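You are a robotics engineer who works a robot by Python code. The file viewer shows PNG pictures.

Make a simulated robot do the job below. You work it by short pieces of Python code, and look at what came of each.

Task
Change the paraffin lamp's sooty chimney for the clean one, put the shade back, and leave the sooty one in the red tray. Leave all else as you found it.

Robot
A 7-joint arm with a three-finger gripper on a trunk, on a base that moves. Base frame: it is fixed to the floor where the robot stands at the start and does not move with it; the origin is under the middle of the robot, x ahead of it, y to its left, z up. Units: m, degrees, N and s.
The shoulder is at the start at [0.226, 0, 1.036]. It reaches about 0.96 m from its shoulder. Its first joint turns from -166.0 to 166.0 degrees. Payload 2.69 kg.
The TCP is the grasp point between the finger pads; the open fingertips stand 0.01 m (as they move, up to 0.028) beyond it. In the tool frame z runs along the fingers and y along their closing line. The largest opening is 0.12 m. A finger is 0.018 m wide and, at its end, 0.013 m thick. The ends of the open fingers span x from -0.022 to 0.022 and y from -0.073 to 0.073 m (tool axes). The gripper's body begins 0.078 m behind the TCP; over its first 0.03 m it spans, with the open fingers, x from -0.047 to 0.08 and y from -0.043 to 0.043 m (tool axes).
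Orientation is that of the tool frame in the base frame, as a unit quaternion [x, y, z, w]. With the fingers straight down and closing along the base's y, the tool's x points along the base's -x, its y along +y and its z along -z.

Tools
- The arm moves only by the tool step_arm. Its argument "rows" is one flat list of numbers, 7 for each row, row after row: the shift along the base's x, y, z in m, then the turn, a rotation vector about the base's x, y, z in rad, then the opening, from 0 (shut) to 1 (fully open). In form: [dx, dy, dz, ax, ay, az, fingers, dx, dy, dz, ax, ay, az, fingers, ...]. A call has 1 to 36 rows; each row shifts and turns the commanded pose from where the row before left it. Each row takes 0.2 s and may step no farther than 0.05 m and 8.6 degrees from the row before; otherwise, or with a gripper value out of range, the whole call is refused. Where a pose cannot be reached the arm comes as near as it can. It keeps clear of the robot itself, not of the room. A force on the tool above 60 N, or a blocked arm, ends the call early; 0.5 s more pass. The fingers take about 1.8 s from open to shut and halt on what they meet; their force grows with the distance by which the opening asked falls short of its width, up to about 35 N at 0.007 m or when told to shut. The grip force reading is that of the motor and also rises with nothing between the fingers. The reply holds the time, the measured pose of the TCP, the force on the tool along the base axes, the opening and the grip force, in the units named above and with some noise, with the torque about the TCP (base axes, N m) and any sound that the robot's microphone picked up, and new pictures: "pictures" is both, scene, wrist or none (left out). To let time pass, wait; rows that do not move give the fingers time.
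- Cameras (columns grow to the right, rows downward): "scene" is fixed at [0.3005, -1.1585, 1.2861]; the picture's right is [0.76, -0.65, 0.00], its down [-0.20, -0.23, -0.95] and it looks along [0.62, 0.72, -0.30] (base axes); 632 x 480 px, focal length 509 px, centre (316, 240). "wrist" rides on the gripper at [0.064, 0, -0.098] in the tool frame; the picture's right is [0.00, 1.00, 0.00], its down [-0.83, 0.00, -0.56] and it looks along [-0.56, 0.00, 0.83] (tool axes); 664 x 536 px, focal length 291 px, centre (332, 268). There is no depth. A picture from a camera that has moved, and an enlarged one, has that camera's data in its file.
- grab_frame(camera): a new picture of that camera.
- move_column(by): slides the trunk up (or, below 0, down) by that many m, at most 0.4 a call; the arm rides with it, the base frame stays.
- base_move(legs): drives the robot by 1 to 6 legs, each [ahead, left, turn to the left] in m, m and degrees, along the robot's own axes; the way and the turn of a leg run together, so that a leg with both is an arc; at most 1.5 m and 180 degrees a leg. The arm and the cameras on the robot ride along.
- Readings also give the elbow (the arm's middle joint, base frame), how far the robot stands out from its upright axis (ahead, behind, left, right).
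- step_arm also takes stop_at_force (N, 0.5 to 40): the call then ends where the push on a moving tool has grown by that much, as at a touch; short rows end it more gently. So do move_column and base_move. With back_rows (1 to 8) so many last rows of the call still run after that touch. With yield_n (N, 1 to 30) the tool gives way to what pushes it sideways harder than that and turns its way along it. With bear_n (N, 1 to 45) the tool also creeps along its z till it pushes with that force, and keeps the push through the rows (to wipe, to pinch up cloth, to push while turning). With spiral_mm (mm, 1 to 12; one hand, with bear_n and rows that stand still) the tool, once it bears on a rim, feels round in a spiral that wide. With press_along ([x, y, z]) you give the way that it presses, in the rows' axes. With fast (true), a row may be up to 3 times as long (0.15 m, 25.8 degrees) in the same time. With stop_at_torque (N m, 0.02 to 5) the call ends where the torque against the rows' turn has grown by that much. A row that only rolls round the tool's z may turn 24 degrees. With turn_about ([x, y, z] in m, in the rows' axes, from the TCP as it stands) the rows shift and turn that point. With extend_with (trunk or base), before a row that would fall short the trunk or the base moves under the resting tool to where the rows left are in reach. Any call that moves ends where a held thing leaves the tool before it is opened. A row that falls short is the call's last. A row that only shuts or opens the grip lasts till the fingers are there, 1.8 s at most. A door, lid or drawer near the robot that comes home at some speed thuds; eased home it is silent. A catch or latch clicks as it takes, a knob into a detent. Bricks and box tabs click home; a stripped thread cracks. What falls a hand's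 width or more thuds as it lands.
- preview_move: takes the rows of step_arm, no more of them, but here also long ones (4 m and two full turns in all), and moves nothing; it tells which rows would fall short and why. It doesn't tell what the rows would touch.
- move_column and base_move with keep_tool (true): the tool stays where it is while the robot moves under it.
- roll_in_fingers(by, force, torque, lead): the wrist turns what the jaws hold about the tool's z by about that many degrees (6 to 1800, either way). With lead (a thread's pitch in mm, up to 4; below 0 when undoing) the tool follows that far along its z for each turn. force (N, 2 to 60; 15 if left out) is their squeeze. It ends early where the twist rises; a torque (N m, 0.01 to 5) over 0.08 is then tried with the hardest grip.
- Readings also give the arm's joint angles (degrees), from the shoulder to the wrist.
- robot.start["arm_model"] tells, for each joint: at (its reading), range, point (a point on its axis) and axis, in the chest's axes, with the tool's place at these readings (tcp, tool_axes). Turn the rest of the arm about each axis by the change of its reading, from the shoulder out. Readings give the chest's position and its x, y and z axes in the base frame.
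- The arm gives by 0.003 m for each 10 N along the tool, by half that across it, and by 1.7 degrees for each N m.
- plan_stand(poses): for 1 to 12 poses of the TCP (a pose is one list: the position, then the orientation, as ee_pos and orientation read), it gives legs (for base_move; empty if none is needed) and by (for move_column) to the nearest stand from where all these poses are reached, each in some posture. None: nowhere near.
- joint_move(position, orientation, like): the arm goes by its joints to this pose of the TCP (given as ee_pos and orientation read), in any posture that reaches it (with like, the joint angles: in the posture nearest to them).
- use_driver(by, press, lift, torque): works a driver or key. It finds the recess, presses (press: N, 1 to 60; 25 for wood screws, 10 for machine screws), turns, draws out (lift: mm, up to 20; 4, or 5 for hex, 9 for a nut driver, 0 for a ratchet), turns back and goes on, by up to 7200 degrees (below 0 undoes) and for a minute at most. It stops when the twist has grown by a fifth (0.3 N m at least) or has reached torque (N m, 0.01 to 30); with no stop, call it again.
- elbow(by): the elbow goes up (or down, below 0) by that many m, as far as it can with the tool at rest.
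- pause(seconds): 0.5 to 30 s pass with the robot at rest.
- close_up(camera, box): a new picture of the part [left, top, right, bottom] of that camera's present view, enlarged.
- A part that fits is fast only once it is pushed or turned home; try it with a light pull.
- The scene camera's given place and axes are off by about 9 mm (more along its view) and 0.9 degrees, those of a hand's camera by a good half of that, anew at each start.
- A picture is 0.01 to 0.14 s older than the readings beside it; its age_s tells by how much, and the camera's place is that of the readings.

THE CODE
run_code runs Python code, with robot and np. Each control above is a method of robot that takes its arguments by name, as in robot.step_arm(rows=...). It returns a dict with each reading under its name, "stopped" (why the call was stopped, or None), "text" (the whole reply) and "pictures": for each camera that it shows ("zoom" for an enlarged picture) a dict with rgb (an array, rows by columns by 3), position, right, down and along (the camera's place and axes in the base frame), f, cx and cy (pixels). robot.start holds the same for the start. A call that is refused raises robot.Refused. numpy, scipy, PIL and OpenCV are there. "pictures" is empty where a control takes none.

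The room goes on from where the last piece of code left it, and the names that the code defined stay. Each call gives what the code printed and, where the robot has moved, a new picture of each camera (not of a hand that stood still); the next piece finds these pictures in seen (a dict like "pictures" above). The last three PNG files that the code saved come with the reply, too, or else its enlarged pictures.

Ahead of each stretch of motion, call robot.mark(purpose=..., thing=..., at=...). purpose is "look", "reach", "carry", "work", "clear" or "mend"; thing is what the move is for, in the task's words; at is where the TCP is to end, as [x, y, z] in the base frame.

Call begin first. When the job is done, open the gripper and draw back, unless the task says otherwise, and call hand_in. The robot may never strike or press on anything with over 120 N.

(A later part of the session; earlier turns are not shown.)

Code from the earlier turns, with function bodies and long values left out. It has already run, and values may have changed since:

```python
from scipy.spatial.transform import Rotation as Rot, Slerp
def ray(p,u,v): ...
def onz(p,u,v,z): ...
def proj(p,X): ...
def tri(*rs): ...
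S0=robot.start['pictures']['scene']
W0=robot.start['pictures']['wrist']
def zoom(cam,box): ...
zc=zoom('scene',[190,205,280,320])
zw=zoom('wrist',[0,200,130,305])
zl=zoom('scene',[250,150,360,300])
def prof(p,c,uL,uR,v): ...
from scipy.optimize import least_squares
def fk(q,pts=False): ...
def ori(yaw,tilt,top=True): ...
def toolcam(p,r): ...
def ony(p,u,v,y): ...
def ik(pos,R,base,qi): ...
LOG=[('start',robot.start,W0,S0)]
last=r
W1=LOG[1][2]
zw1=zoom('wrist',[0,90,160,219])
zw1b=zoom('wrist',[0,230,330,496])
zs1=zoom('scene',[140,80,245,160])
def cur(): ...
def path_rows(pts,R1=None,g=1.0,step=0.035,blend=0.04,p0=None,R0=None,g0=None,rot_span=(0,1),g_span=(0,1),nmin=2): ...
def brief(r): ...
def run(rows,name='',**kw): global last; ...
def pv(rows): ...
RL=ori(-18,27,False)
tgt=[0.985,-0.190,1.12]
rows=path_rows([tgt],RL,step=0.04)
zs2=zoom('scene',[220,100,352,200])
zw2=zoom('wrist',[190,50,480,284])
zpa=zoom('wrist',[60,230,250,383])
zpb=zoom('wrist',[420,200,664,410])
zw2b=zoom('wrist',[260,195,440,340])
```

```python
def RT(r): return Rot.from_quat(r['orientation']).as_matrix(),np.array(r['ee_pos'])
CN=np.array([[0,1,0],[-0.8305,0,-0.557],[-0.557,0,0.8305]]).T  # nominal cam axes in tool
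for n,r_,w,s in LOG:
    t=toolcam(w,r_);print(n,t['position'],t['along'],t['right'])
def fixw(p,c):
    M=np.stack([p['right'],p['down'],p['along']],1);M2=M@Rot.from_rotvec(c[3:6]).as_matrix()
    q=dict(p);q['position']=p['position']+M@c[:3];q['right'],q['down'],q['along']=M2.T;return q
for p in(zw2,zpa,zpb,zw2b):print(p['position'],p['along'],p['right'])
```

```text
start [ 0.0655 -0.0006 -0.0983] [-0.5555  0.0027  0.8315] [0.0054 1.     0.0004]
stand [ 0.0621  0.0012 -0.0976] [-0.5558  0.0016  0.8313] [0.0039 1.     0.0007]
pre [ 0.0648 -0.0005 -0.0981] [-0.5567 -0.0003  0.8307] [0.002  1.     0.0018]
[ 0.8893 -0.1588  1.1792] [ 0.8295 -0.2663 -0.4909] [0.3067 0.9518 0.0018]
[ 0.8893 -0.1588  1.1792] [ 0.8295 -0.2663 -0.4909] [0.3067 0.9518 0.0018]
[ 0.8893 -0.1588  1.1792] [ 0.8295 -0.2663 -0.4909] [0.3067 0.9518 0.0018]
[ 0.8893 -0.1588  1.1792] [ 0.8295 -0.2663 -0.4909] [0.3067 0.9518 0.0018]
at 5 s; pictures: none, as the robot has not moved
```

```python
CN=np.array([[0,1,0],[-0.8313,0,-0.5558],[-0.5558,0,0.8313]]).T
def tcp_of(p):
    M=np.stack([p['right'],p['down'],p['along']],1);R=Rot.from_matrix(M@CN.T);return p['position']-R.apply([0.064,0,-0.098]),R
for n,r_,w,s in LOG: print(n,tcp_of(w)[0],r_['ee_pos'],tcp_of(w)[1].as_quat())
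W2=LOG[2][2]
def tw(w,x): p,R=tcp_of(w);return p+R.apply(x)
def circ_res(p,pts,C,rad,R=None):
    a=np.linspace(0,2*np.pi,721);c=np.stack([np.cos(a),np.sin(a),0*a],1)*rad
    if R is not None:c=R.apply(c)
    uv=proj(p,C+c);cc=uv.mean(0);out=[]
    for q in np.array(pts,float):
        i=np.argmin(((uv[:-1]-q)**2).sum(1));t=uv[i+1]-uv[i-1 if i else -2];n=np.array([t[1],-t[0]]);n/=np.linalg.norm(n)+1e-12
        if n@(uv[i]-cc)<0:n=-n
        out.append(n@(q-uv[i]))
    return np.array(out)
PTS={'b1':[('s',zc,203,364),('w',zw,237,173),('w',zw1,398,60)],
 'b2':[('s',zc,360,328),('w',zw,349,432),('w',zw1,580,393)],
 'b3':[('s',zc,431,382),('w',zw1,321,445)],
 'b4':[('s',zc,268,422),('w',zw1,101,134)],
 'tc':[('w',zw1b,555,147),('w',zw2,631,168)],
 'ye':[('s',zl,519,414),('w',zw2,70,253)],
 'card':[('s',S0,379.5,331.5),('w',W2,75,95)],
 'box':[('w',W0,259.5,379),('w',W1,367,333),('w',zw2,610,305)],
}
keys=list(PTS);X0=np.array([tri(*[ray(p,u,v) for _,p,u,v in PTS[k]])[0] for k in keys])
bumps=[(zpb,1,1,0,[(492,234),(469,266),(449,297),(430,327)]),(zpb,1,1,1,[(293,73),(282,101),(272,128),(262,154)]),(zpb,1,1,.5,[(376,140),(360,170),(345,199),(331,228)]),
 (zpb,-1,1,0,[(375,410),(359,434),(345,456),(332,477)]),(zpb,-1,1,1,[(231,227),(223,247),(214,267),(207,286)]),
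 (zpa,0,-1,0,[(180,350),(203,390),(223,427),(243,460)]),(zpa,0,-1,1,[(393,113),(405,146),(416,177),(427,208)])]
def f(x,show=False):
    cs,cw=x[:6],x[6:12];Lx,Ly,zc_,rc,Nx,Ny,zn,rn=x[12:20];pitch,z0,z1,off,yb=x[20:25];X=x[25:].reshape(-1,3)
    F=lambda t,p:fixw(p,cs if t=='s' else cw)
    o={}
    o['prior']=np.r_[cs[:3]/[.006,.006,.009],cs[3:]/.011,cw[:3]/[.004,.004,.005],cw[3:]/.006,(off-.013)/.0005,(yb-.06)/.0005,(Lx-Nx)/.001,(Ly-Ny)/.001]
    o['pts']=np.concatenate([(proj(F(t,p),X[i])-[u,v])/p['f']/(0.0012 if t=='s' else .003) for i,k in enumerate(keys) for t,p,u,v in PTS[k]])
    o['bump']=np.concatenate([(proj(F('w',p),tw(W2,[k*off+(1.5-j)*pitch,s*yb,z0+(z1-z0)*t]))-uv)/2 for p,k,s,t,uvs in bumps for j,uv in enumerate(uvs)])
    o['tipw']=np.concatenate([(proj(F('w',p),tw(W2,xx))-uv)/5 for p,xx,uv in[(zpa,[0,-.06,.01],(451,110)),(zpb,[.013,.06,.01],(238,82)),(zpb,[-.013,.06,.01],(190,222))]])
    o['tips']=np.concatenate([(proj(F('s',p),tw(w,xx))-uv)/2.5 for p,w,xx,uv in[(zs1,W1,[0,-.072,.01],(340,452)),(zs1,W1,[.013,.06,.01],(272,419)),(zs2,W2,[0,-.072,.01],(301,328)),(zs2,W2,[.013,.06,.01],(198,302)),(zs2,W2,[-.004,.06,.01],(223,286))]])
    C=np.array([Lx,Ly,zc_]);N=np.array([Nx,Ny,zn])
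    o['circ']=np.r_[circ_res(F('w',zw2b),[(208,459),(437,456),(322,420),(322,495)],C,rc)/1.5,circ_res(F('w',zw2b),[(178,168),(449,163),(313,84),(212,215),(418,208)],N,rn)/1.5,
      circ_res(F('s',zs2),[(360,298),(439,298)],C,rc),(proj(F('s',zs2),C)[1]-298.5),circ_res(F('s',zs2),[(349,419),(456,419)],N,rn),(proj(F('s',zs2),N)[1]-419)/2,
      circ_res(F('w',zw1b),[(49,517),(0,490),(20,526),(30,500)],C,rc)/2.5]
    if show:
        for k in o:print(k,o[k].round(1))
    return np.concatenate(list(o.values()))
x0=np.r_[np.zeros(12),1.074,-.219,1.096,.02,1.074,-.219,1.035,.0275,.004,-.035,.003,.013,.06,X0.ravel()]
s=least_squares(f,x0,x_scale=0.001,loss='soft_l1',diff_step=None);f(s.x,True)
sd=np.sqrt(np.diag(np.linalg.inv(s.jac.T@s.jac)))
print(s.x[:6],s.x[6:12],s.x[12:20],s.x[20:25],dict(zip(keys,s.x[25:].reshape(-1,3))),sep='\n');print(sd[:25])
CS,CW=s.x[:6].copy(),s.x[6:12].copy();sol=s.x.copy()
```

```text
start [0.6803 0.3168 1.1238] [0.6818, 0.3171, 1.1235] [-0.0027  1.     -0.0002 -0.0002]
stand [0.9526 0.1351 1.1236] [0.9504, 0.1344, 1.124] [ 0.167   0.986  -0.0004 -0.    ]
pre [ 0.9858 -0.1898  1.1206] [0.9866, -0.1895, 1.1208] [ 0.1512  0.9609 -0.0351  0.2294]
prior [-0.3 -0.3 -2.5  0.6 -0.7  1.2 -0.6 -0.9  1.5  0.3 -0.   0.4 -0.3  1.5
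 -0.1  0.1]
pts [-0.2  0.5  0.2  1.2 -0.3 -0.2 -0.1  0.5 -0.2  1.2  0.2 -0.4  0.1 -0.1
  0.  -0.1  0.3 -0.1  0.  -0.2 -0.  -0.1  0.   0.1 -0.1  0.1 -0.   0.1
 -0.2  0.1 -0.   0.2 -0.2  0.5  0.5  0.2 -0.3 -0.7]
bump [-1.9 -0.4 -1.1  0.5 -1.1  0.9 -1.   0.8  0.1 -0.4  0.2 -0.4 -0.  -0.6
  0.  -0.8 -0.9 -0.4 -0.3 -0.1  0.2 -0.   0.5 -0.7  0.   1.   0.6  0.8
  0.5  0.9  0.4  0.9  1.2 -0.5  1.   0.2  1.5  0.5  1.2  0.9  0.8  1.2
  0.6  0.3  1.2 -0.2  1.2  0.3 -1.9 -1.7 -1.8 -1.6 -1.6 -1.1 -1.5 -1.4]
tipw [ 0.3 -0.3 -0.2 -0.5 -0.2 -0.6]
tips [ 0.8 -0.5 -0.2  0.1 -0.2 -0.7 -1.2  0.1 -0.1 -0.3]
circ [ 0.1 -0.  -0.8 -0.8  0.2  0.1 -0.4 -0.3 -0.3  0.5  0.1 -0.2  0.3  0.3
 -0.   0.2  0.1 -0.   0.2]
[-0.0021 -0.0015 -0.0222  0.0061 -0.0079  0.0132]
[-0.0025 -0.0036  0.0077  0.0015 -0.      0.0021]
[ 1.0694 -0.2089  1.1083  0.0201  1.0695 -0.2089  1.0459  0.0276]
[ 0.0042 -0.0345 -0.0002  0.0129  0.0607]
{'b1': array([ 0.8268, -0.127 ,  0.8089]), 'b2': array([ 0.9252, -0.1426,  0.8089]), 'b3': array([ 0.9106, -0.239 ,  0.8096]), 'b4': array([ 0.813 , -0.2245,  0.8102]), 'tc': array([ 1.1928, -0.0625,  0.7977]), 'ye': array([ 1.1103, -0.3934,  0.8441]), 'card': array([ 0.9961, -0.5349,  0.8008]), 'box': array([1.6825, 0.0144, 0.4566])}
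[0.0042 0.0048 0.006  0.0038 0.0037 0.0032 0.0003 0.0005 0.0006 0.0025
 0.0023 0.001  0.0009 0.0003 0.0006 0.0002 0.0009 0.0003 0.0008 0.0002
 0.0001 0.0006 0.0007 0.0001 0.0004]
at 5 s; pictures: none, as the robot has not moved
```

```python
FS=lambda p:fixw(p,CS);FW=lambda p:fixw(p,CW)
L=np.array([1.0694,-0.2089,0])
zl2=zoom('scene',[255,175,360,255])
def oncyl(p,u,v,c,rad):
    o,d=ray(p,u,v);a=d[:2]@d[:2];b=2*d[:2]@(o[:2]-c[:2]);cc=((o[:2]-c[:2])**2).sum()-rad**2
    return o+d*(-b-np.sqrt(b*b-4*a*cc))/2/a
print('neck bottom',oncyl(FW(zw2),352,337,L,.0276))
for n,a in dict(chimtop=(285,337,39),neck=(276,348,119),neckbot=(276,349,146),shoulder=(227,402,200),ringtop=(214,415,236),ringbot=(214,415,248),gallery=(271,360,277),font=(245,389,340),foot=(237,399,412)).items(): print(n,prof(FS(zl),L,*a))
print('ring',oncyl(FW(zw2),350,27,L,.079),oncyl(FW(zw2),350,6,L,.079))
C=onz(FS(zc),315,372,0.8093);print(C,sol[25:37].reshape(4,3).mean(0))
for n,a in dict(top=(260,333,69),neck=(269,342,220),bulge=(257,363,293),low=(271,358,335),bot=(273,358,372),peg=(283,345,345)).items(): print(n,prof(FS(zc),C,*a))
zt=0.798
print(' tray',[onz(FS(S0),u,v,zt+0.03) for u,v in[(276,321),(333,308),(404,359),(335,381)]])
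print(' table',[onz(FS(S0),u,v,zt) for u,v in[(67,332),(213,480),(394,289)]])
```

```text
{'f': 3053.7, 'cx': 367.0, 'cy': 390.0}
neck bottom [ 1.0428 -0.2017  1.0276]
chimtop (array([ 1.0693, -0.2088,  1.1082]), np.float64(0.03964173851656766))
neck (array([ 1.0688, -0.2084,  1.0464]), np.float64(0.055698121822884174))
neckbot (array([ 1.0688, -0.2084,  1.0251]), np.float64(0.05675437643147294))
shoulder (array([ 1.0693, -0.2088,  0.9818]), np.float64(0.13743323829622764))
ringtop (array([ 1.0688, -0.2084,  0.9525]), np.float64(0.15892143074822626))
ringbot (array([ 1.0686, -0.2082,  0.9427]), np.float64(0.1592811530011494))
gallery (array([ 1.0688, -0.2084,  0.9187]), np.float64(0.07091668204048991))
font (array([ 1.0689, -0.2085,  0.8656]), np.float64(0.11613242969344262))
foot (array([ 1.0685, -0.2081,  0.8033]), np.float64(0.13248252886414694))
ring [ 0.9936 -0.1865  0.9539] [ 0.9937 -0.1863  0.9416]
[ 0.8694 -0.1811  0.8093] [ 0.8689 -0.1833  0.8094]
top (array([ 0.8704, -0.1817,  0.9904]), np.float64(0.040311967453207365))
neck (array([ 0.8698, -0.1813,  0.9022]), np.float64(0.04120648047133852))
bulge (array([ 0.8696, -0.1812,  0.8581]), np.float64(0.06048366910261083))
low (array([ 0.8704, -0.1817,  0.8322]), np.float64(0.04996264151315578))
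bot (array([ 0.8697, -0.1813,  0.8093]), np.float64(0.04908040011018423))
peg (array([ 0.8698, -0.1814,  0.8261]), np.float64(0.03565545365805514))
 tray [array([ 0.8349, -0.3965,  0.828 ]), array([ 0.9634, -0.4291,  0.828 ]), array([ 0.9127, -0.6688,  0.828 ]), array([ 0.7761, -0.6384,  0.828 ])]
 table [array([ 0.5122, -0.0898,  0.798 ]), array([ 0.5318, -0.6671,  0.798 ]), array([ 1.1948, -0.4016,  0.798 ])]
at 5 s; pictures: 047_zoom.png
```

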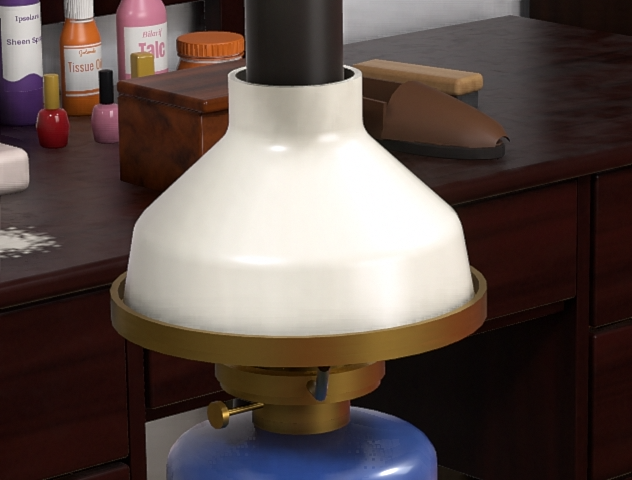

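```python
for n,a in dict(neck=(228,362,76),neckbot=(228,363,128),cone=(180,412,172),shoulder=(135,460,222),base=(124,474,295),inring=(214,385,365),under=(222,378,385)).items(): print(n,prof(FS(zl2),L,*a))
th=np.radians(27)
xs=np.linspace(0,.022,23);print((1.025-1.0*(np.hypot(xs,.0276)-.0276)+xs*np.tan(th)).max())
# finger link geometry: proximal link length and tip travel
for Lk in(0.045,0.05,0.055):
    dy=np.sqrt(Lk**2-(Lk-0.018)**2);y0=0.06-dy
    print(Lk,y0,[0.028-Lk+np.sqrt(Lk**2-(w/2-y0)**2) for w in(0.09,0.08,0.07,0.055,0.04)])
```

```text
neck (array([ 1.0693, -0.2088,  1.0452]), np.float64(0.055300600254323415))
neckbot (array([ 1.0691, -0.2086,  1.0233]), np.float64(0.055999623625319524))
cone (array([ 1.0689, -0.2085,  1.0046]), np.float64(0.09665678414321728))
shoulder (array([ 1.0691, -0.2086,  0.9831]), np.float64(0.13607949970725827))
base (array([ 1.069 , -0.2086,  0.9514]), np.float64(0.1476233170769598))
inring (array([ 1.0687, -0.2083,  0.9206]), np.float64(0.07263535990760044))
under (array([ 1.0687, -0.2083,  0.9117]), np.float64(0.06639842701641685))
1.028850056181366
0.045 0.024 [np.float64(0.0227994974842648), np.float64(0.02505948168962618), np.float64(0.026634848458542856), np.float64(0.027863682416850267), np.float64(0.02782186966202994)]
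0.05 0.0215812545754029 [np.float64(0.02217649106411591), np.float64(0.02448386620090764), np.float64(0.026165727143165344), np.float64(0.027648448642417934), np.float64(0.027974990084719053)]
0.055 0.0193060201012484 [np.float64(0.02162940876632728), np.float64(0.023958406528757), np.float64(0.025713366378344506), np.float64(0.027386199475775603), np.float64(0.027995621570268015)]
at 5 s; pictures: none, as the robot has not moved
```

```python
def cur():
    ps=[tcp_of(LOG[-1][2])];return ps[0]
GS=np.array([L[0],L[1],1.0385])-RL.apply([0,0,0.0203]);print(GS)
robot.mark(purpose='reach',thing='shade',at=GS.tolist())
rows=path_rows([GS],RL,g=0.075/0.12,g0=1.0,step=0.022)
r=run(rows,'at neck');print(cur()[0],(cur()[1]*RL.inv()).as_rotvec())
zs3=zoom('scene',[250,140,355,220])
zw3=zoom('wrist',[150,90,520,390])
```

```text
[ 1.0606 -0.2061  1.0566]
{'stopped': None, 'time': 6.5, 'ee_pos': [1.0611, -0.2036, 1.0553], 'orientation': [0.153, 0.961, -0.039, 0.228], 'wrist_force': [0.3, -0.8, -0.5], 'torque': [-0.01, -0.01, 0.02], 'grip_width': 0.0748, 'grip_force': 0.0, 'joint angles': [35.6, 103.1, -70.7, 75.9, 80.6, -91.2, 39.1], 'elbow': [0.6428, -0.2786, 1.1282], 'trunk travel left (down, up)': [-0.613, 0.0]}
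{"joints allow a turn about the tool's z of": [130.0, -210.0]}
[ 1.0604 -0.2042  1.0557] [-0.0051  0.0039  0.003 ]
{'f': 3053.7, 'cx': 397.0, 'cy': 600.0}
{'f': 520.7, 'cx': 326.6, 'cy': 318.0}
at 6 s; pictures: scene, wrist, 051_zoom.png, 052_zoom.png
```

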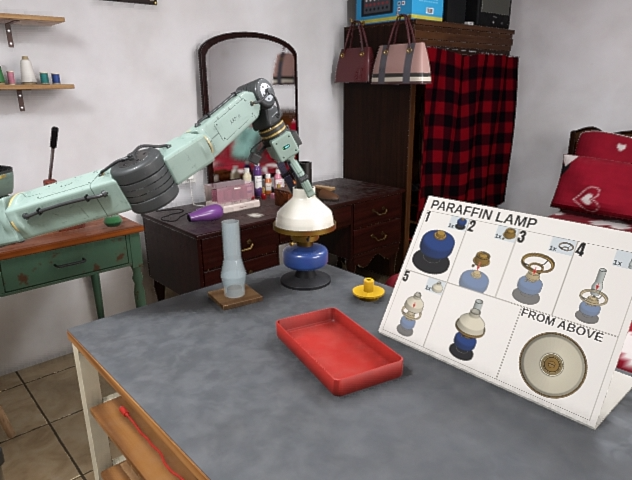

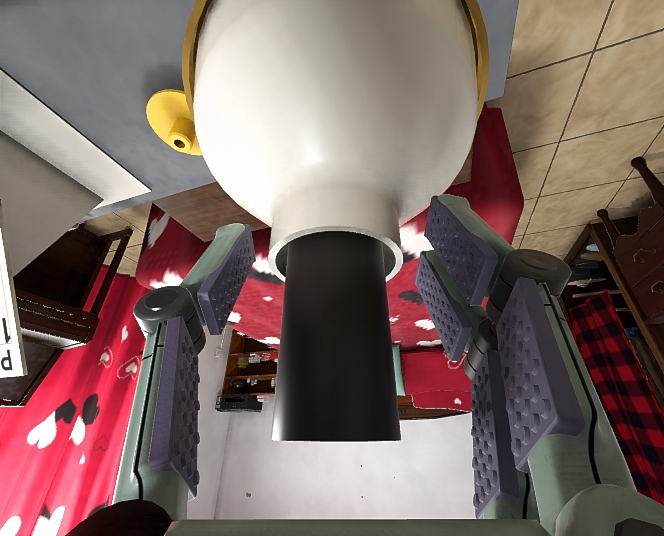

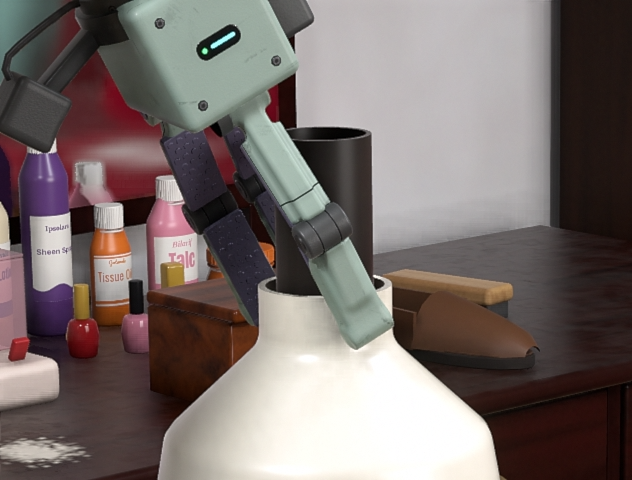

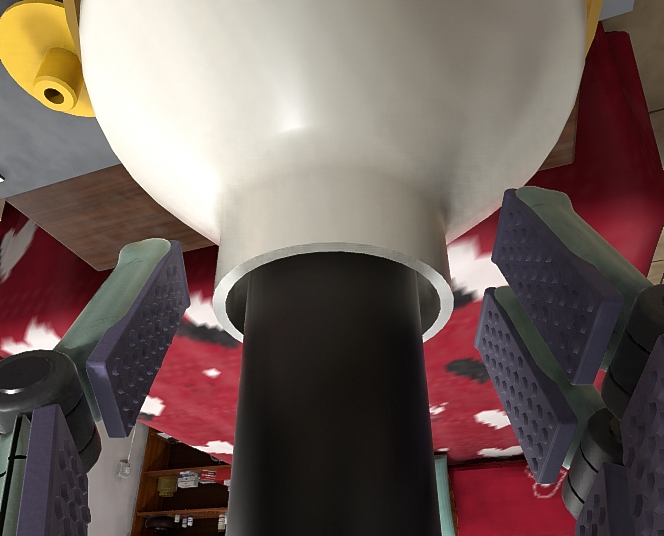

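```python
def fitc(obs,rad,C0):
    s=least_squares(lambda C:np.concatenate([circ_res(p,pts,C,rad) for p,pts in obs]),C0,x_scale=.001);return s.x,s.fun
def intool(p,X): t,R=tcp_of(p);return R.inv().apply(np.array(X)-t)
def TC(p):
    t,R=tcp_of(p);q=FW(p);q['position']=R.inv().apply(q['position']-t)
    for k in('right','down','along'):q[k]=R.inv().apply(q[k])
    return q
N,e=fitc([(FW(zw3),[(212,302),(454,298),(332,242),(240,341),(426,340),(250,259),(415,258)])],.0276,[1.069,-.209,1.046]);print(N,e,intool(zw3,N))
T=TC(zw3)
print([ony(T,u,v,-.0376) for u,v in[(180,241),(190,303)]],[ony(T,u,v,.0376) for u,v in[(505,189),(491,260),(486,288),(475,345)]])
print(proj(FS(zs3),tw(zw3,[[0.009,-.049,.025],[-0.009,-.049,.025]])),proj(FS(zs3),N))
for i in range(4):print(tcp_of(robot.grab_frame(camera='wrist')['pictures']['wrist'])[0])
```

```text
[ 1.0689 -0.208   1.0467] [ 0.6925  0.8869 -0.4498 -0.3989 -1.0248 -0.4075 -0.238 ] [-0.0042 -0.001   0.0122]
[array([ 0.0089, -0.0376,  0.0247]), array([-0.0083, -0.0376,  0.0241])] [array([0.022 , 0.0376, 0.0236]), array([0.0041, 0.0376, 0.0237]), array([-0.0036,  0.0376,  0.0234]), array([-0.0214,  0.0376,  0.0234])]
[[353.9727 346.8271]
 [390.656  323.0009]] [322.8461 282.2581]
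[ 1.0604 -0.2042  1.0557]
[ 1.0604 -0.2042  1.0557]
[ 1.0604 -0.2042  1.0557]
[ 1.0604 -0.2042  1.0557]
at 6 s; pictures: none, as the robot has not moved
```

```python
p,R=cur();d=R.apply([0,-0.001,0])+[0,0,0.001]
robot.mark(purpose='reach',thing='shade',at=(p+d).tolist())
gS=0.050/0.12
r=run([[*d,0,0,0,0.064/0.12],[0,0,0,0,0,0,gS],[0,0,0,0,0,0,gS],[0,0,0,0,0,0,gS]],'grip shade');print(cur()[0])
zs4=zoom('scene',[255,175,360,255])
zw4=zoom('wrist',[150,90,520,390])
```

```text
{'stopped': None, 'time': 7.7, 'ee_pos': [1.0604, -0.2061, 1.0582], 'orientation': [0.152, 0.961, -0.037, 0.23], 'wrist_force': [0.1, -0.7, -1.0], 'torque': [-0.02, -0.01, 0.02], 'grip_width': 0.0532, 'grip_force': 13.7, 'joint angles': [35.7, 103.1, -70.6, 75.9, 80.7, -91.2, 39.1], 'elbow': [0.6418, -0.2799, 1.13], 'trunk travel left (down, up)': [-0.613, 0.0]}
{'mean force': [-0.03, -0.32, 0.26], "joints allow a turn about the tool's z of": [130.0, -210.0]}
[ 1.0613 -0.2053  1.0571]
{'f': 3053.7, 'cx': 367.0, 'cy': 390.0}
{'f': 520.7, 'cx': 326.6, 'cy': 318.0}
at 8 s; pictures: scene, wrist, 061_zoom.png, 062_zoom.png
```

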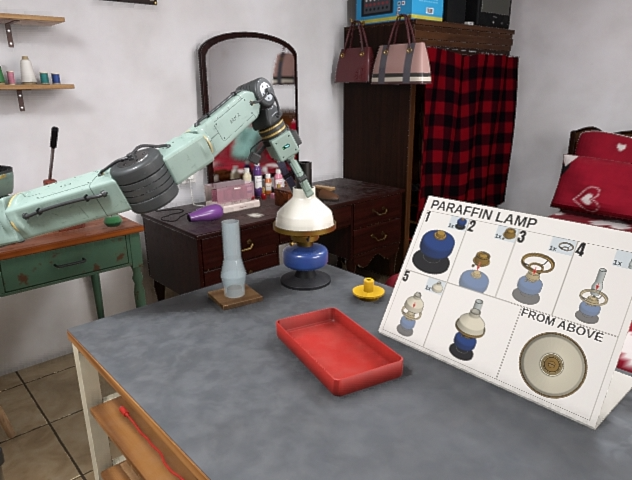

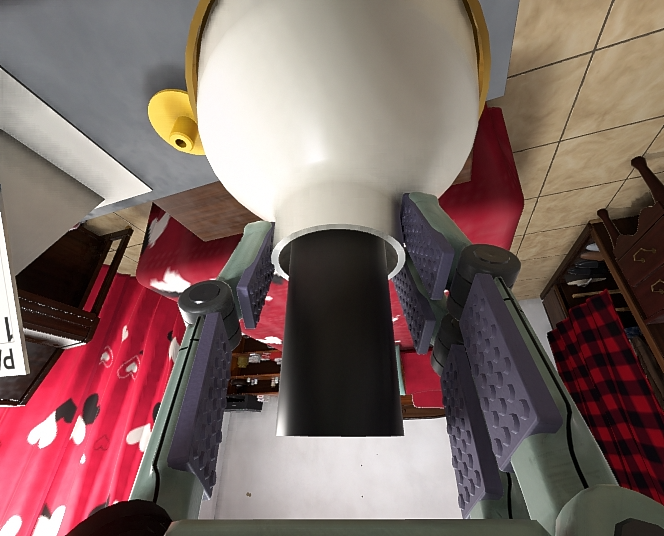

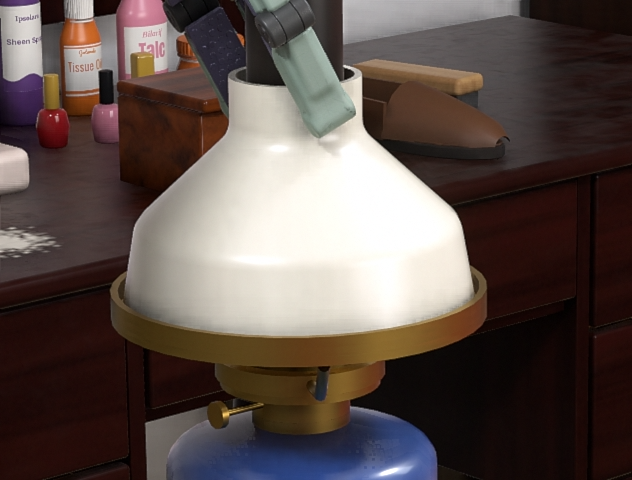

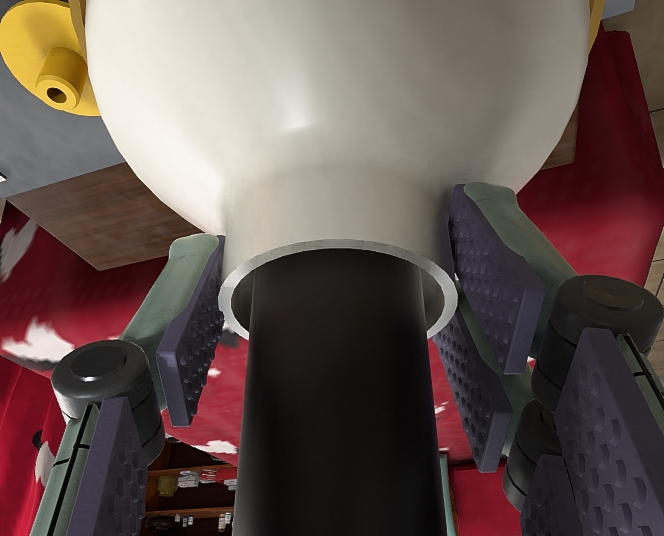

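```python
PS,RS=cur();WS=LOG[-1][2]
pv(path_rows([PS+[0,0,0.182]],g=gS,step=0.02))
robot.mark(purpose='carry',thing='shade',at=(PS+[0,0,0.182]).tolist())
r=run(path_rows([PS+[0,0,0.02]],g=gS,step=0.005),'lift1',stop_at_force=8);print(cur()[0])
z=zoom('scene',[255,165,360,245])
zw5=zoom('wrist',[150,90,520,390])
```

```text
every row is in reach
{'stopped': None, 'time': 9.4, 'ee_pos': [1.062, -0.206, 1.0781], 'orientation': [0.152, 0.96, -0.038, 0.23], 'wrist_force': [0.2, -0.4, -1.9], 'torque': [0.0, 0.03, 0.01], 'grip_width': 0.0532, 'grip_force': 13.9, 'joint angles': [34.7, 104.6, -69.3, 73.3, 81.3, -92.8, 37.6], 'elbow': [0.6466, -0.2738, 1.1408], 'trunk travel left (down, up)': [-0.613, 0.0]}
{"joints allow a turn about the tool's z of": [130.0, -210.0]}
[ 1.0612 -0.2073  1.0776]
{'f': 3053.7, 'cx': 367.0, 'cy': 450.0}
{'f': 520.7, 'cx': 326.6, 'cy': 318.0}
at 9 s; pictures: scene, wrist, 068_zoom.png, 069_zoom.png
```

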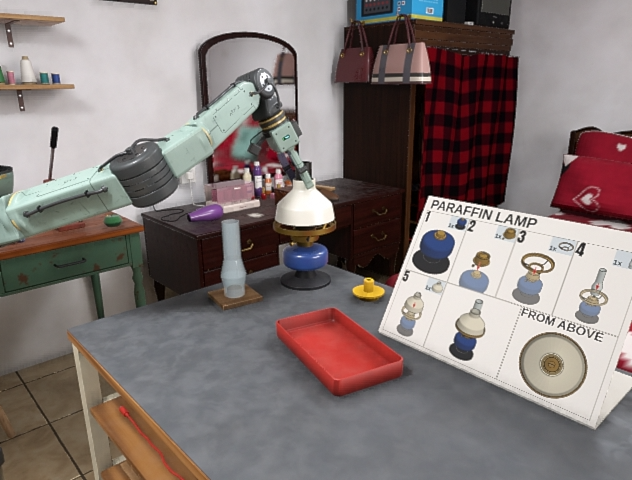

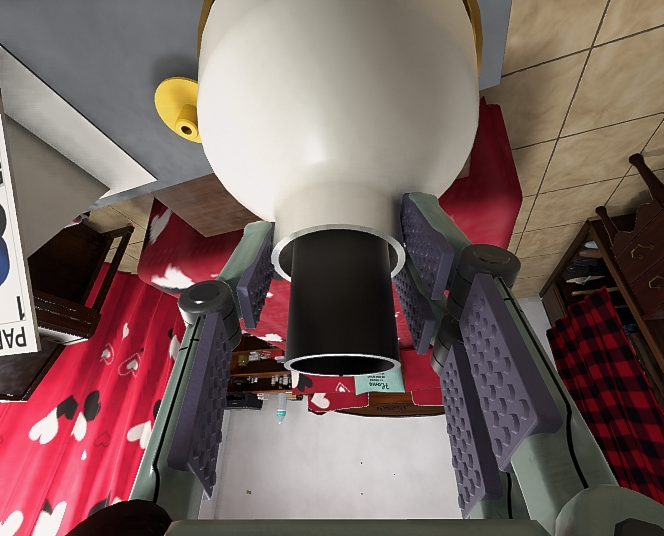

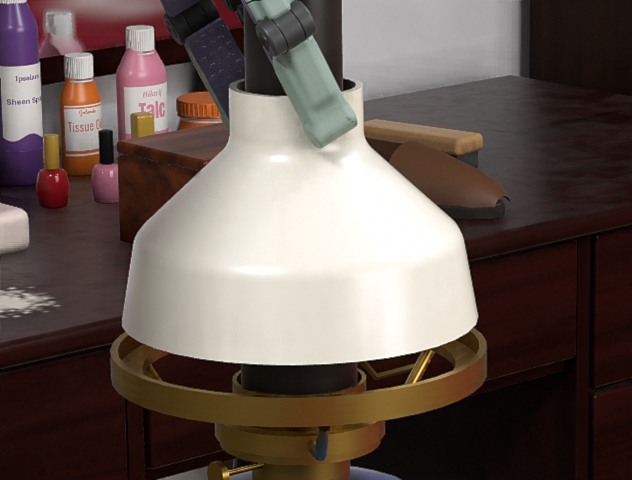

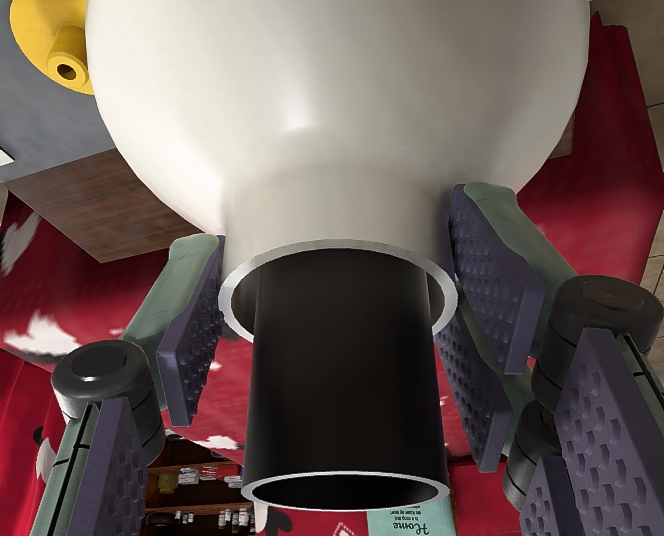

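```python
sb=oncyl(FS(z),302,365,L,0.075);print('shade bottom',sb, prof(FS(z),L,122,479,322), 'gallery',prof(FS(z),L,233,367,378),prof(FS(z),L,242,358,378))
p,R=cur();p=np.array([PS[0],PS[1]-0.0007,p[2]])
SP=np.array([0.685,-0.415,0.798+(p[2]-sb[2])]);print(SP)
rowsA=path_rows([p+[0,0,0.162],[0.98,-0.26,p[2]+0.162],[SP[0],SP[1],1.08],SP+[0,0,0.012]],g=gS,step=0.036,blend=[0.03,0.05,0.12],p0=p);print(len(rowsA));pv(rowsA)
print(p+np.cumsum(rowsA[:,:3],0))
```

```text
shade bottom [ 1.0226 -0.2675  0.968 ] (array([ 1.0697, -0.2092,  0.9658]), np.float64(0.15008054807749685)) gallery (array([ 1.0692, -0.2087,  0.9413]), np.float64(0.056649990579223576)) (array([ 1.0692, -0.2087,  0.9413]), np.float64(0.0490402903521637))
[ 0.685  -0.415   0.9076]
24
every row is in reach
[[ 1.0613 -0.206   1.0891]
 [ 1.0613 -0.206   1.112 ]
 [ 1.0613 -0.206   1.1464]
 [ 1.0613 -0.206   1.1808]
 [ 1.061  -0.2061  1.2152]
 [ 1.0435 -0.2178  1.2389]
 [ 1.0148 -0.2368  1.2395]
 [ 0.986  -0.255   1.2356]
 [ 0.9574 -0.2716  1.2263]
 [ 0.9296 -0.2865  1.2124]
 [ 0.9022 -0.3009  1.1975]
 [ 0.8747 -0.3153  1.1826]
 [ 0.8472 -0.3298  1.1678]
 [ 0.8198 -0.3442  1.1529]
 [ 0.7923 -0.3586  1.1381]
 [ 0.7651 -0.3729  1.1227]
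 [ 0.7393 -0.3865  1.1044]
 [ 0.7162 -0.3986  1.0821]
 [ 0.6979 -0.4082  1.0547]
 [ 0.6871 -0.4139  1.0227]
 [ 0.685  -0.415   0.9884]
 [ 0.685  -0.415   0.954 ]
 [ 0.685  -0.415   0.9311]
 [ 0.685  -0.415   0.9196]]
at 9 s; pictures: scene, wrist
```

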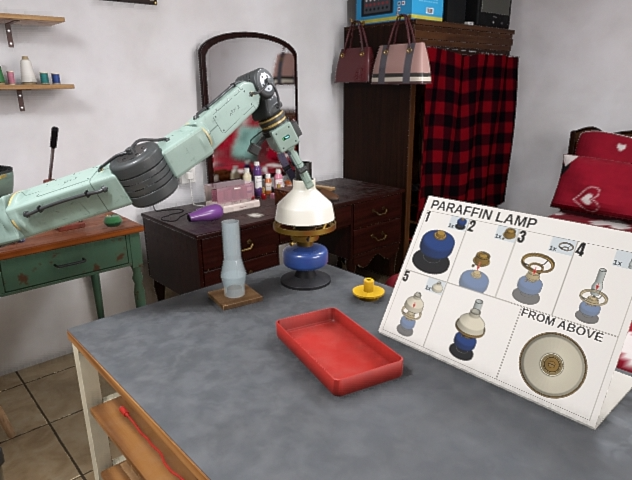

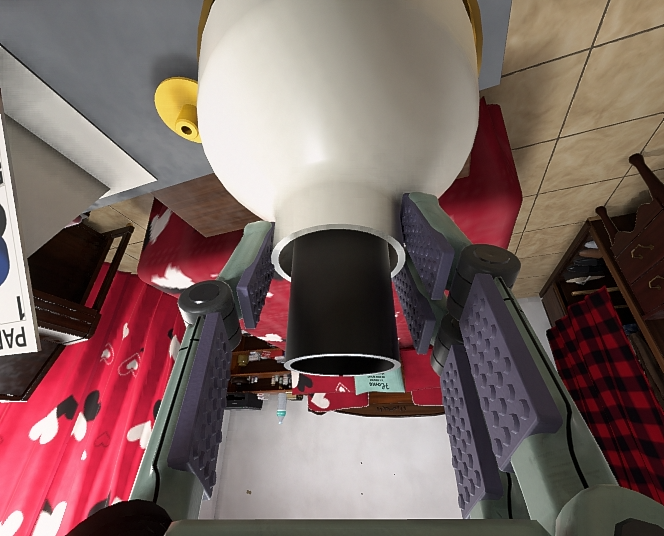

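```python
rowsA=path_rows([p+[0,0,0.164],[0.98,-0.26,p[2]+0.164],[SP[0],SP[1],1.08],SP+[0,0,0.015]],g=gS,step=0.036,blend=[0.03,0.05,0.12],p0=p)
h=rowsA[:3,2].sum();first=np.array([[0,0,h*k,0,0,0,gS] for k in(0.08,0.14,0.19,0.25,0.34)])
robot.mark(purpose='carry',thing='shade',at=SP.tolist())
r=run(np.r_[first,rowsA[3:]],'carry shade');print(cur()[0])
if not r['stopped']:
    r=run([[0,0,-0.003,0,0,0,gS]]*8,'set shade',stop_at_force=3);print(cur()[0])
z=zoom('scene',[150,290,300,404])
zl3=zoom('scene',[250,155,360,260])
```

```text
{'stopped': None, 'time': 15.0, 'ee_pos': [0.6857, -0.4156, 0.9218], 'orientation': [0.152, 0.96, -0.039, 0.232], 'wrist_force': [-0.3, -0.2, -2.9], 'torque': [-0.01, 0.03, 0.01], 'grip_width': 0.0532, 'grip_force': 13.3, 'joint angles': [101.7, 77.4, -66.9, 121.1, 83.3, -89.8, 13.9], 'elbow': [0.2614, -0.3307, 0.9712], 'trunk travel left (down, up)': [-0.613, 0.0]}
{"joints allow a turn about the tool's z of": [160.0, -180.0]}
[ 0.6843 -0.4156  0.9213]
{'stopped': "stopped in row 7: the force on the tool changed by as much as was asked; the commanded pose now lies on the row's line, as far along as the tool got", 'time': 17.0, 'ee_pos': [0.6849, -0.4171, 0.9063], 'orientation': [0.152, 0.96, -0.039, 0.233], 'wrist_force': [-0.1, 0.8, -1.7], 'torque': [0.04, 0.03, 0.01], 'grip_width': 0.0532, 'grip_force': 14.1, 'joint angles': [102.3, 75.8, -68.4, 121.7, 81.6, -89.3, 13.4], 'elbow': [0.2608, -0.3306, 0.9631], 'trunk travel left (down, up)': [-0.614, -0.001]}
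{"joints allow a turn about the tool's z of": [160.0, -180.0], 'stopped in row 7': "the force on the tool changed by as much as was asked; the commanded pose now lies on the row's line, as far along as the tool got"}
[ 0.684  -0.416   0.9073]
{'f': 2142.9, 'cx': 699.2, 'cy': -210.5}
{'f': 2326.6, 'cx': 366.3, 'cy': 388.6}
at 17 s; pictures: scene, wrist, 079_zoom.png, 080_zoom.png
```

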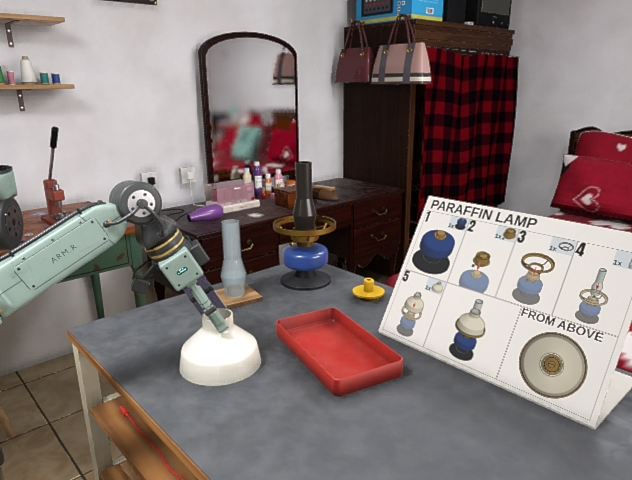

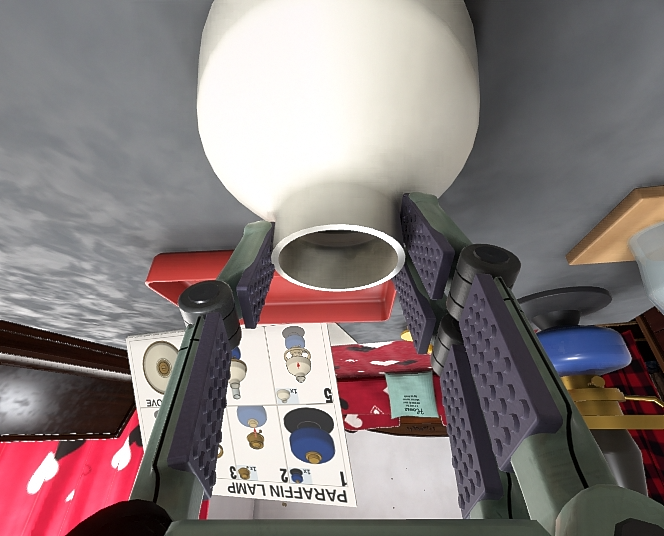

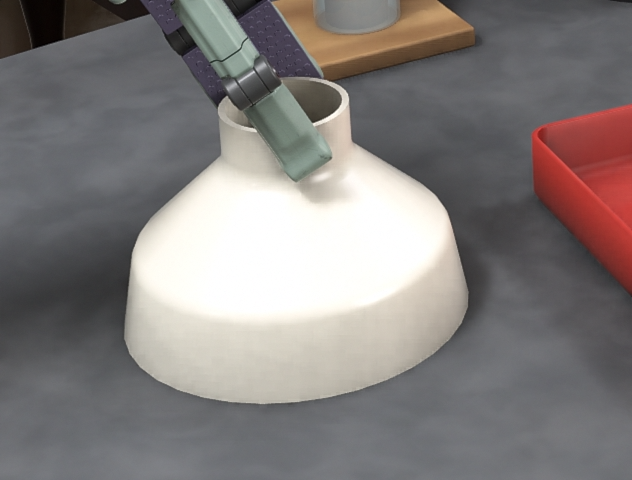

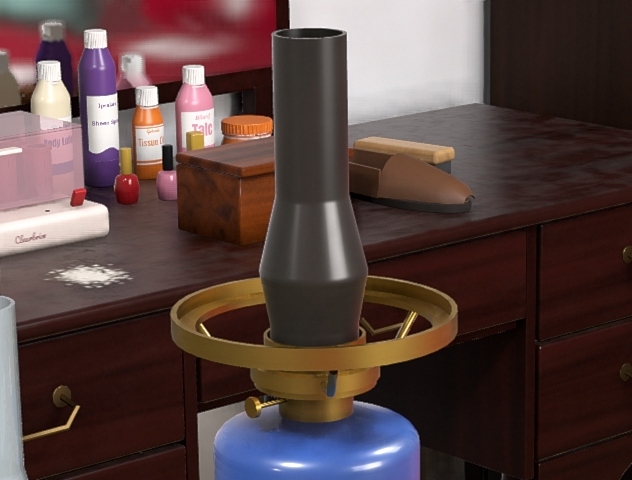

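```python
zw6=zoom('wrist',[240,170,440,331]);zs6=z
PT_,RT_=cur();PTm=(PT_+np.array(last['ee_pos']))/2
gO=0.08/0.12
robot.mark(purpose='clear',thing='shade',at=(PT_+[0,0,0.05]).tolist())
r=run([[0,0,0,0,0,0,gO]],'open shade')
zw7=zoom('wrist',[240,170,440,331])
GC=np.array([L[0],L[1],1.080])-RL.apply([0,0,0.005]);print(GC)
robot.mark(purpose='reach',thing='sooty chimney',at=GC.tolist())
rows=path_rows([PTm+[0,0,0.09],[0.99,-0.186,1.135],GC],RL,g=gO,step=0.04,blend=[0.05,0.04],p0=PTm)
r=run(rows,'at sooty');print(cur()[0])
zw8=zoom('wrist',[130,0,540,400])
```

```text
{'f': 967.5, 'cx': 305.4, 'cy': 326.1}
{'stopped': None, 'time': 17.9, 'ee_pos': [0.6834, -0.4164, 0.9077], 'orientation': [0.152, 0.96, -0.039, 0.232], 'wrist_force': [-0.6, -0.5, 0.8], 'torque': [0.01, 0.0, 0.01], 'grip_width': 0.0801, 'grip_force': 0.0, 'joint angles': [102.4, 75.8, -68.3, 121.8, 81.7, -89.3, 13.4], 'elbow': [0.2597, -0.3298, 0.9626], 'trunk travel left (down, up)': [-0.614, -0.001]}
{'mean force': [0.09, 0.19, -0.78], "joints allow a turn about the tool's z of": [160.0, -180.0]}
{'f': 967.5, 'cx': 305.4, 'cy': 326.1}
[ 1.0672 -0.2082  1.0845]
{'stopped': None, 'time': 21.7, 'ee_pos': [1.0661, -0.2053, 1.086], 'orientation': [0.154, 0.961, -0.036, 0.228], 'wrist_force': [-0.2, -0.6, -0.7], 'torque': [0.0, -0.02, -0.02], 'grip_width': 0.0801, 'grip_force': 0.0, 'joint angles': [34.4, 108.2, -73.4, 70.7, 85.8, -89.9, 37.0], 'elbow': [0.6454, -0.2667, 1.1592], 'trunk travel left (down, up)': [-0.614, -0.001]}
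{"joints allow a turn about the tool's z of": [130.0, -200.0]}
[ 1.0675 -0.207   1.0858]
{'f': 390.5, 'cx': 328.0, 'cy': 359.1}
at 22 s; pictures: scene, wrist, 082_zoom.png, 086_zoom.png, 090_zoom.png
```

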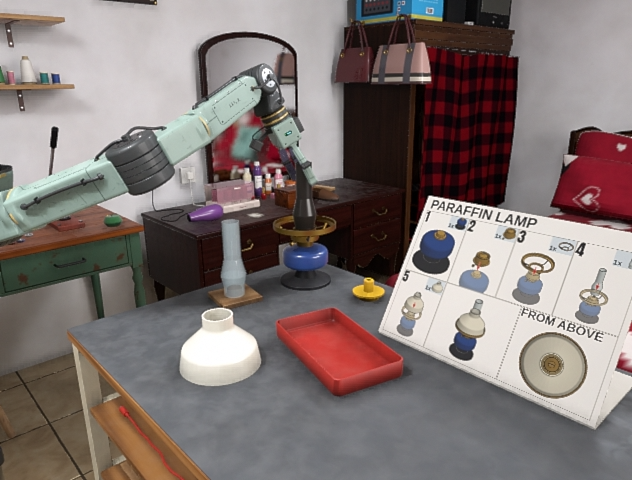

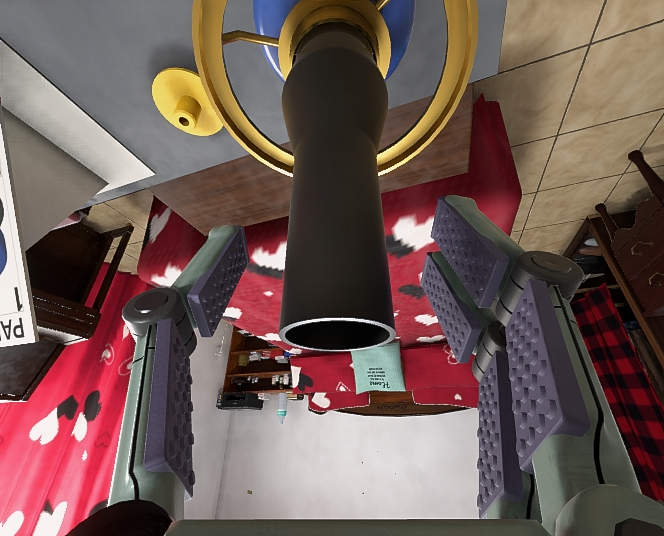

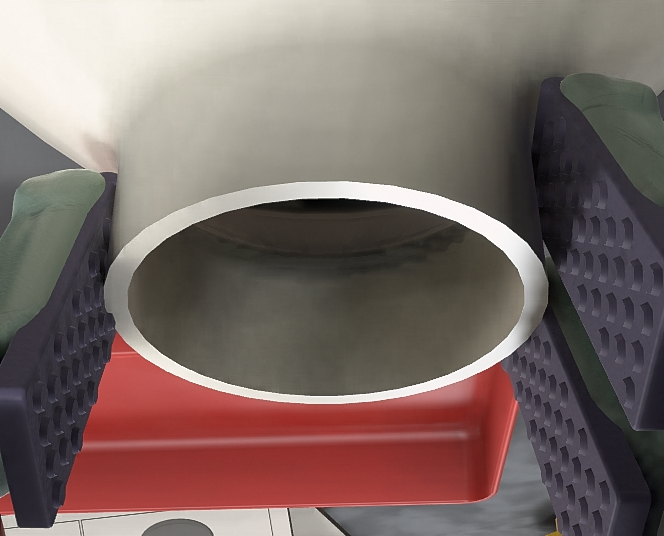

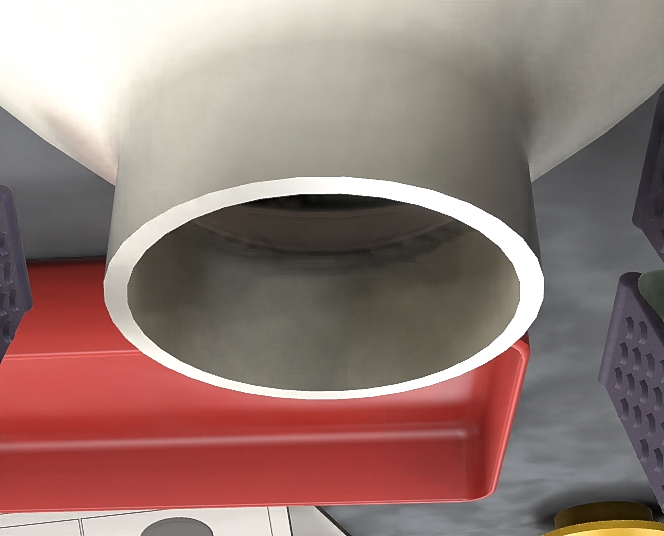

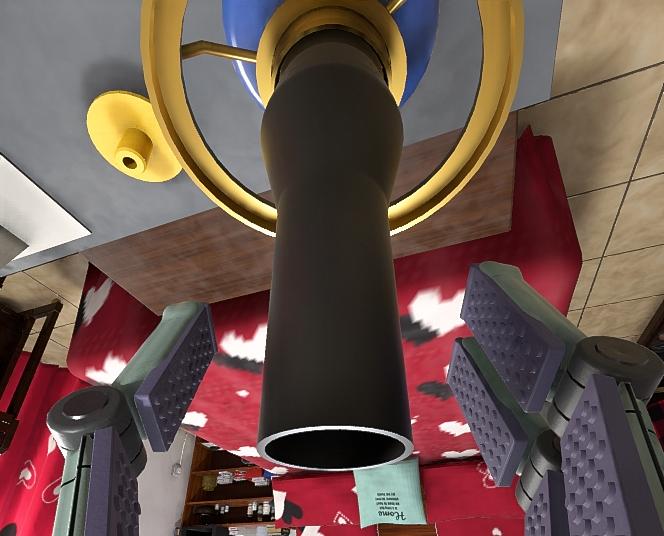

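```python
BR=[265,275,413,394];BG=[262,0,410,119]
zr8=zoom('wrist',BR);zg8=zoom('wrist',BG);zs8=zoom('scene',[252,175,357,255])
```

```text
{'f': 1307.4, 'cx': 300.6, 'cy': -30.4}
{'f': 1307.4, 'cx': 314.1, 'cy': 1202.4}
{'f': 3053.7, 'cx': 385.0, 'cy': 390.0}
at 22 s; pictures: 092_zoom.png, 093_zoom.png, 094_zoom.png
```

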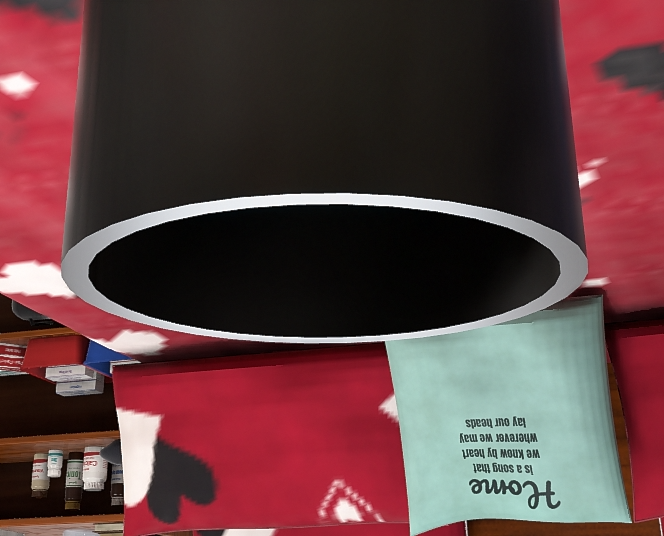

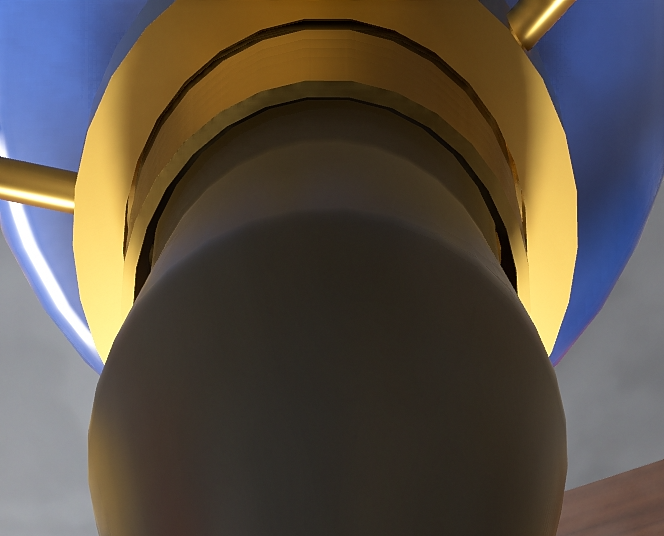

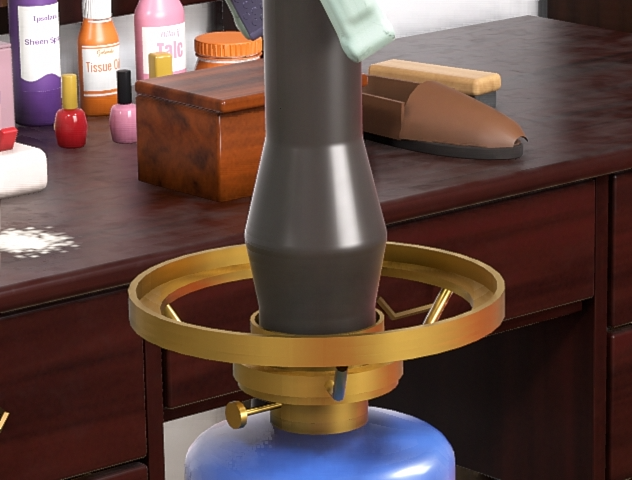

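```python
C8,e=fitc([(FW(zr8),[(61,270),(588,263),(325,193),(325,344)])],.0201,[1.069,-.209,1.108]);print(C8,e,intool(zr8,C8))
G8,e=fitc([(FW(zg8),[(124,270),(528,268),(330,81),(200,133),(455,133)])],.0283,[1.069,-.209,.941]);print(G8,e,intool(zg8,G8))
N6,e=fitc([(FW(zw6),[(105,294),(549,291),(326,181),(326,404)])],.0276,[.69,-.41,.9]);print(N6,e,intool(zw6,N6))
N7,e=fitc([(FW(zw7),[(104,290),(544,287),(324,177),(324,399)])],.0276,[.69,-.41,.9]);print(N7,e,intool(zw7,N7))
p,R=cur();dy=intool(zr8,C8)[1]-intool(zw6,N6)[1];print(dy)
d=R.apply([0,dy,0])
gC=0.0345/0.12
robot.mark(purpose='reach',thing='sooty chimney',at=(p+d).tolist())
r=run([[*d,0,0,0,0.068/0.12],[0,0,0,0,0,0,gC],[0,0,0,0,0,0,gC],[0,0,0,0,0,0,gC]],'grip sooty');print(cur()[0])
zr9=zoom('wrist',BR);zg9=zoom('wrist',BG);zs9=zoom('scene',[252,175,357,255])
```

```text
[ 1.0708 -0.2087  1.1087] [ 0.2348  0.2373 -0.7094 -0.9507] [-0.0136 -0.0007 -0.0187]
[ 1.0699 -0.2089  0.9415] [ 0.5568  0.2573  1.8662 -1.5463 -1.1553] [ 0.0625 -0.0006  0.1301]
[ 0.6935 -0.419   0.8972] [ 0.319   0.3136 -0.5221 -0.779 ] [-0.0042  0.0002  0.0135]
[ 0.6935 -0.419   0.8962] [ 0.3694  0.3626 -0.5993 -0.8962] [-0.0043 -0.0002  0.0147]
-0.0008648396546697752
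{'stopped': None, 'time': 23.6, 'ee_pos': [1.0671, -0.2074, 1.0851], 'orientation': [0.154, 0.96, -0.036, 0.229], 'wrist_force': [0.4, 0.3, 0.0], 'torque': [0.0, -0.02, -0.01], 'grip_width': 0.0387, 'grip_force': 17.0, 'joint angles': [34.6, 108.1, -73.3, 70.9, 85.7, -89.9, 37.0], 'elbow': [0.6418, -0.2662, 1.1588], 'trunk travel left (down, up)': [-0.614, -0.001]}
{'mean force': [-0.19, 0.13, 0.23], "joints allow a turn about the tool's z of": [130.0, -200.0]}
[ 1.0668 -0.2069  1.0861]
{'f': 1307.4, 'cx': 300.6, 'cy': -30.4}
{'f': 1307.4, 'cx': 314.1, 'cy': 1202.4}
{'f': 3053.7, 'cx': 385.0, 'cy': 390.0}
at 24 s; pictures: scene, wrist, 098_zoom.png, 099_zoom.png, 100_zoom.png
```

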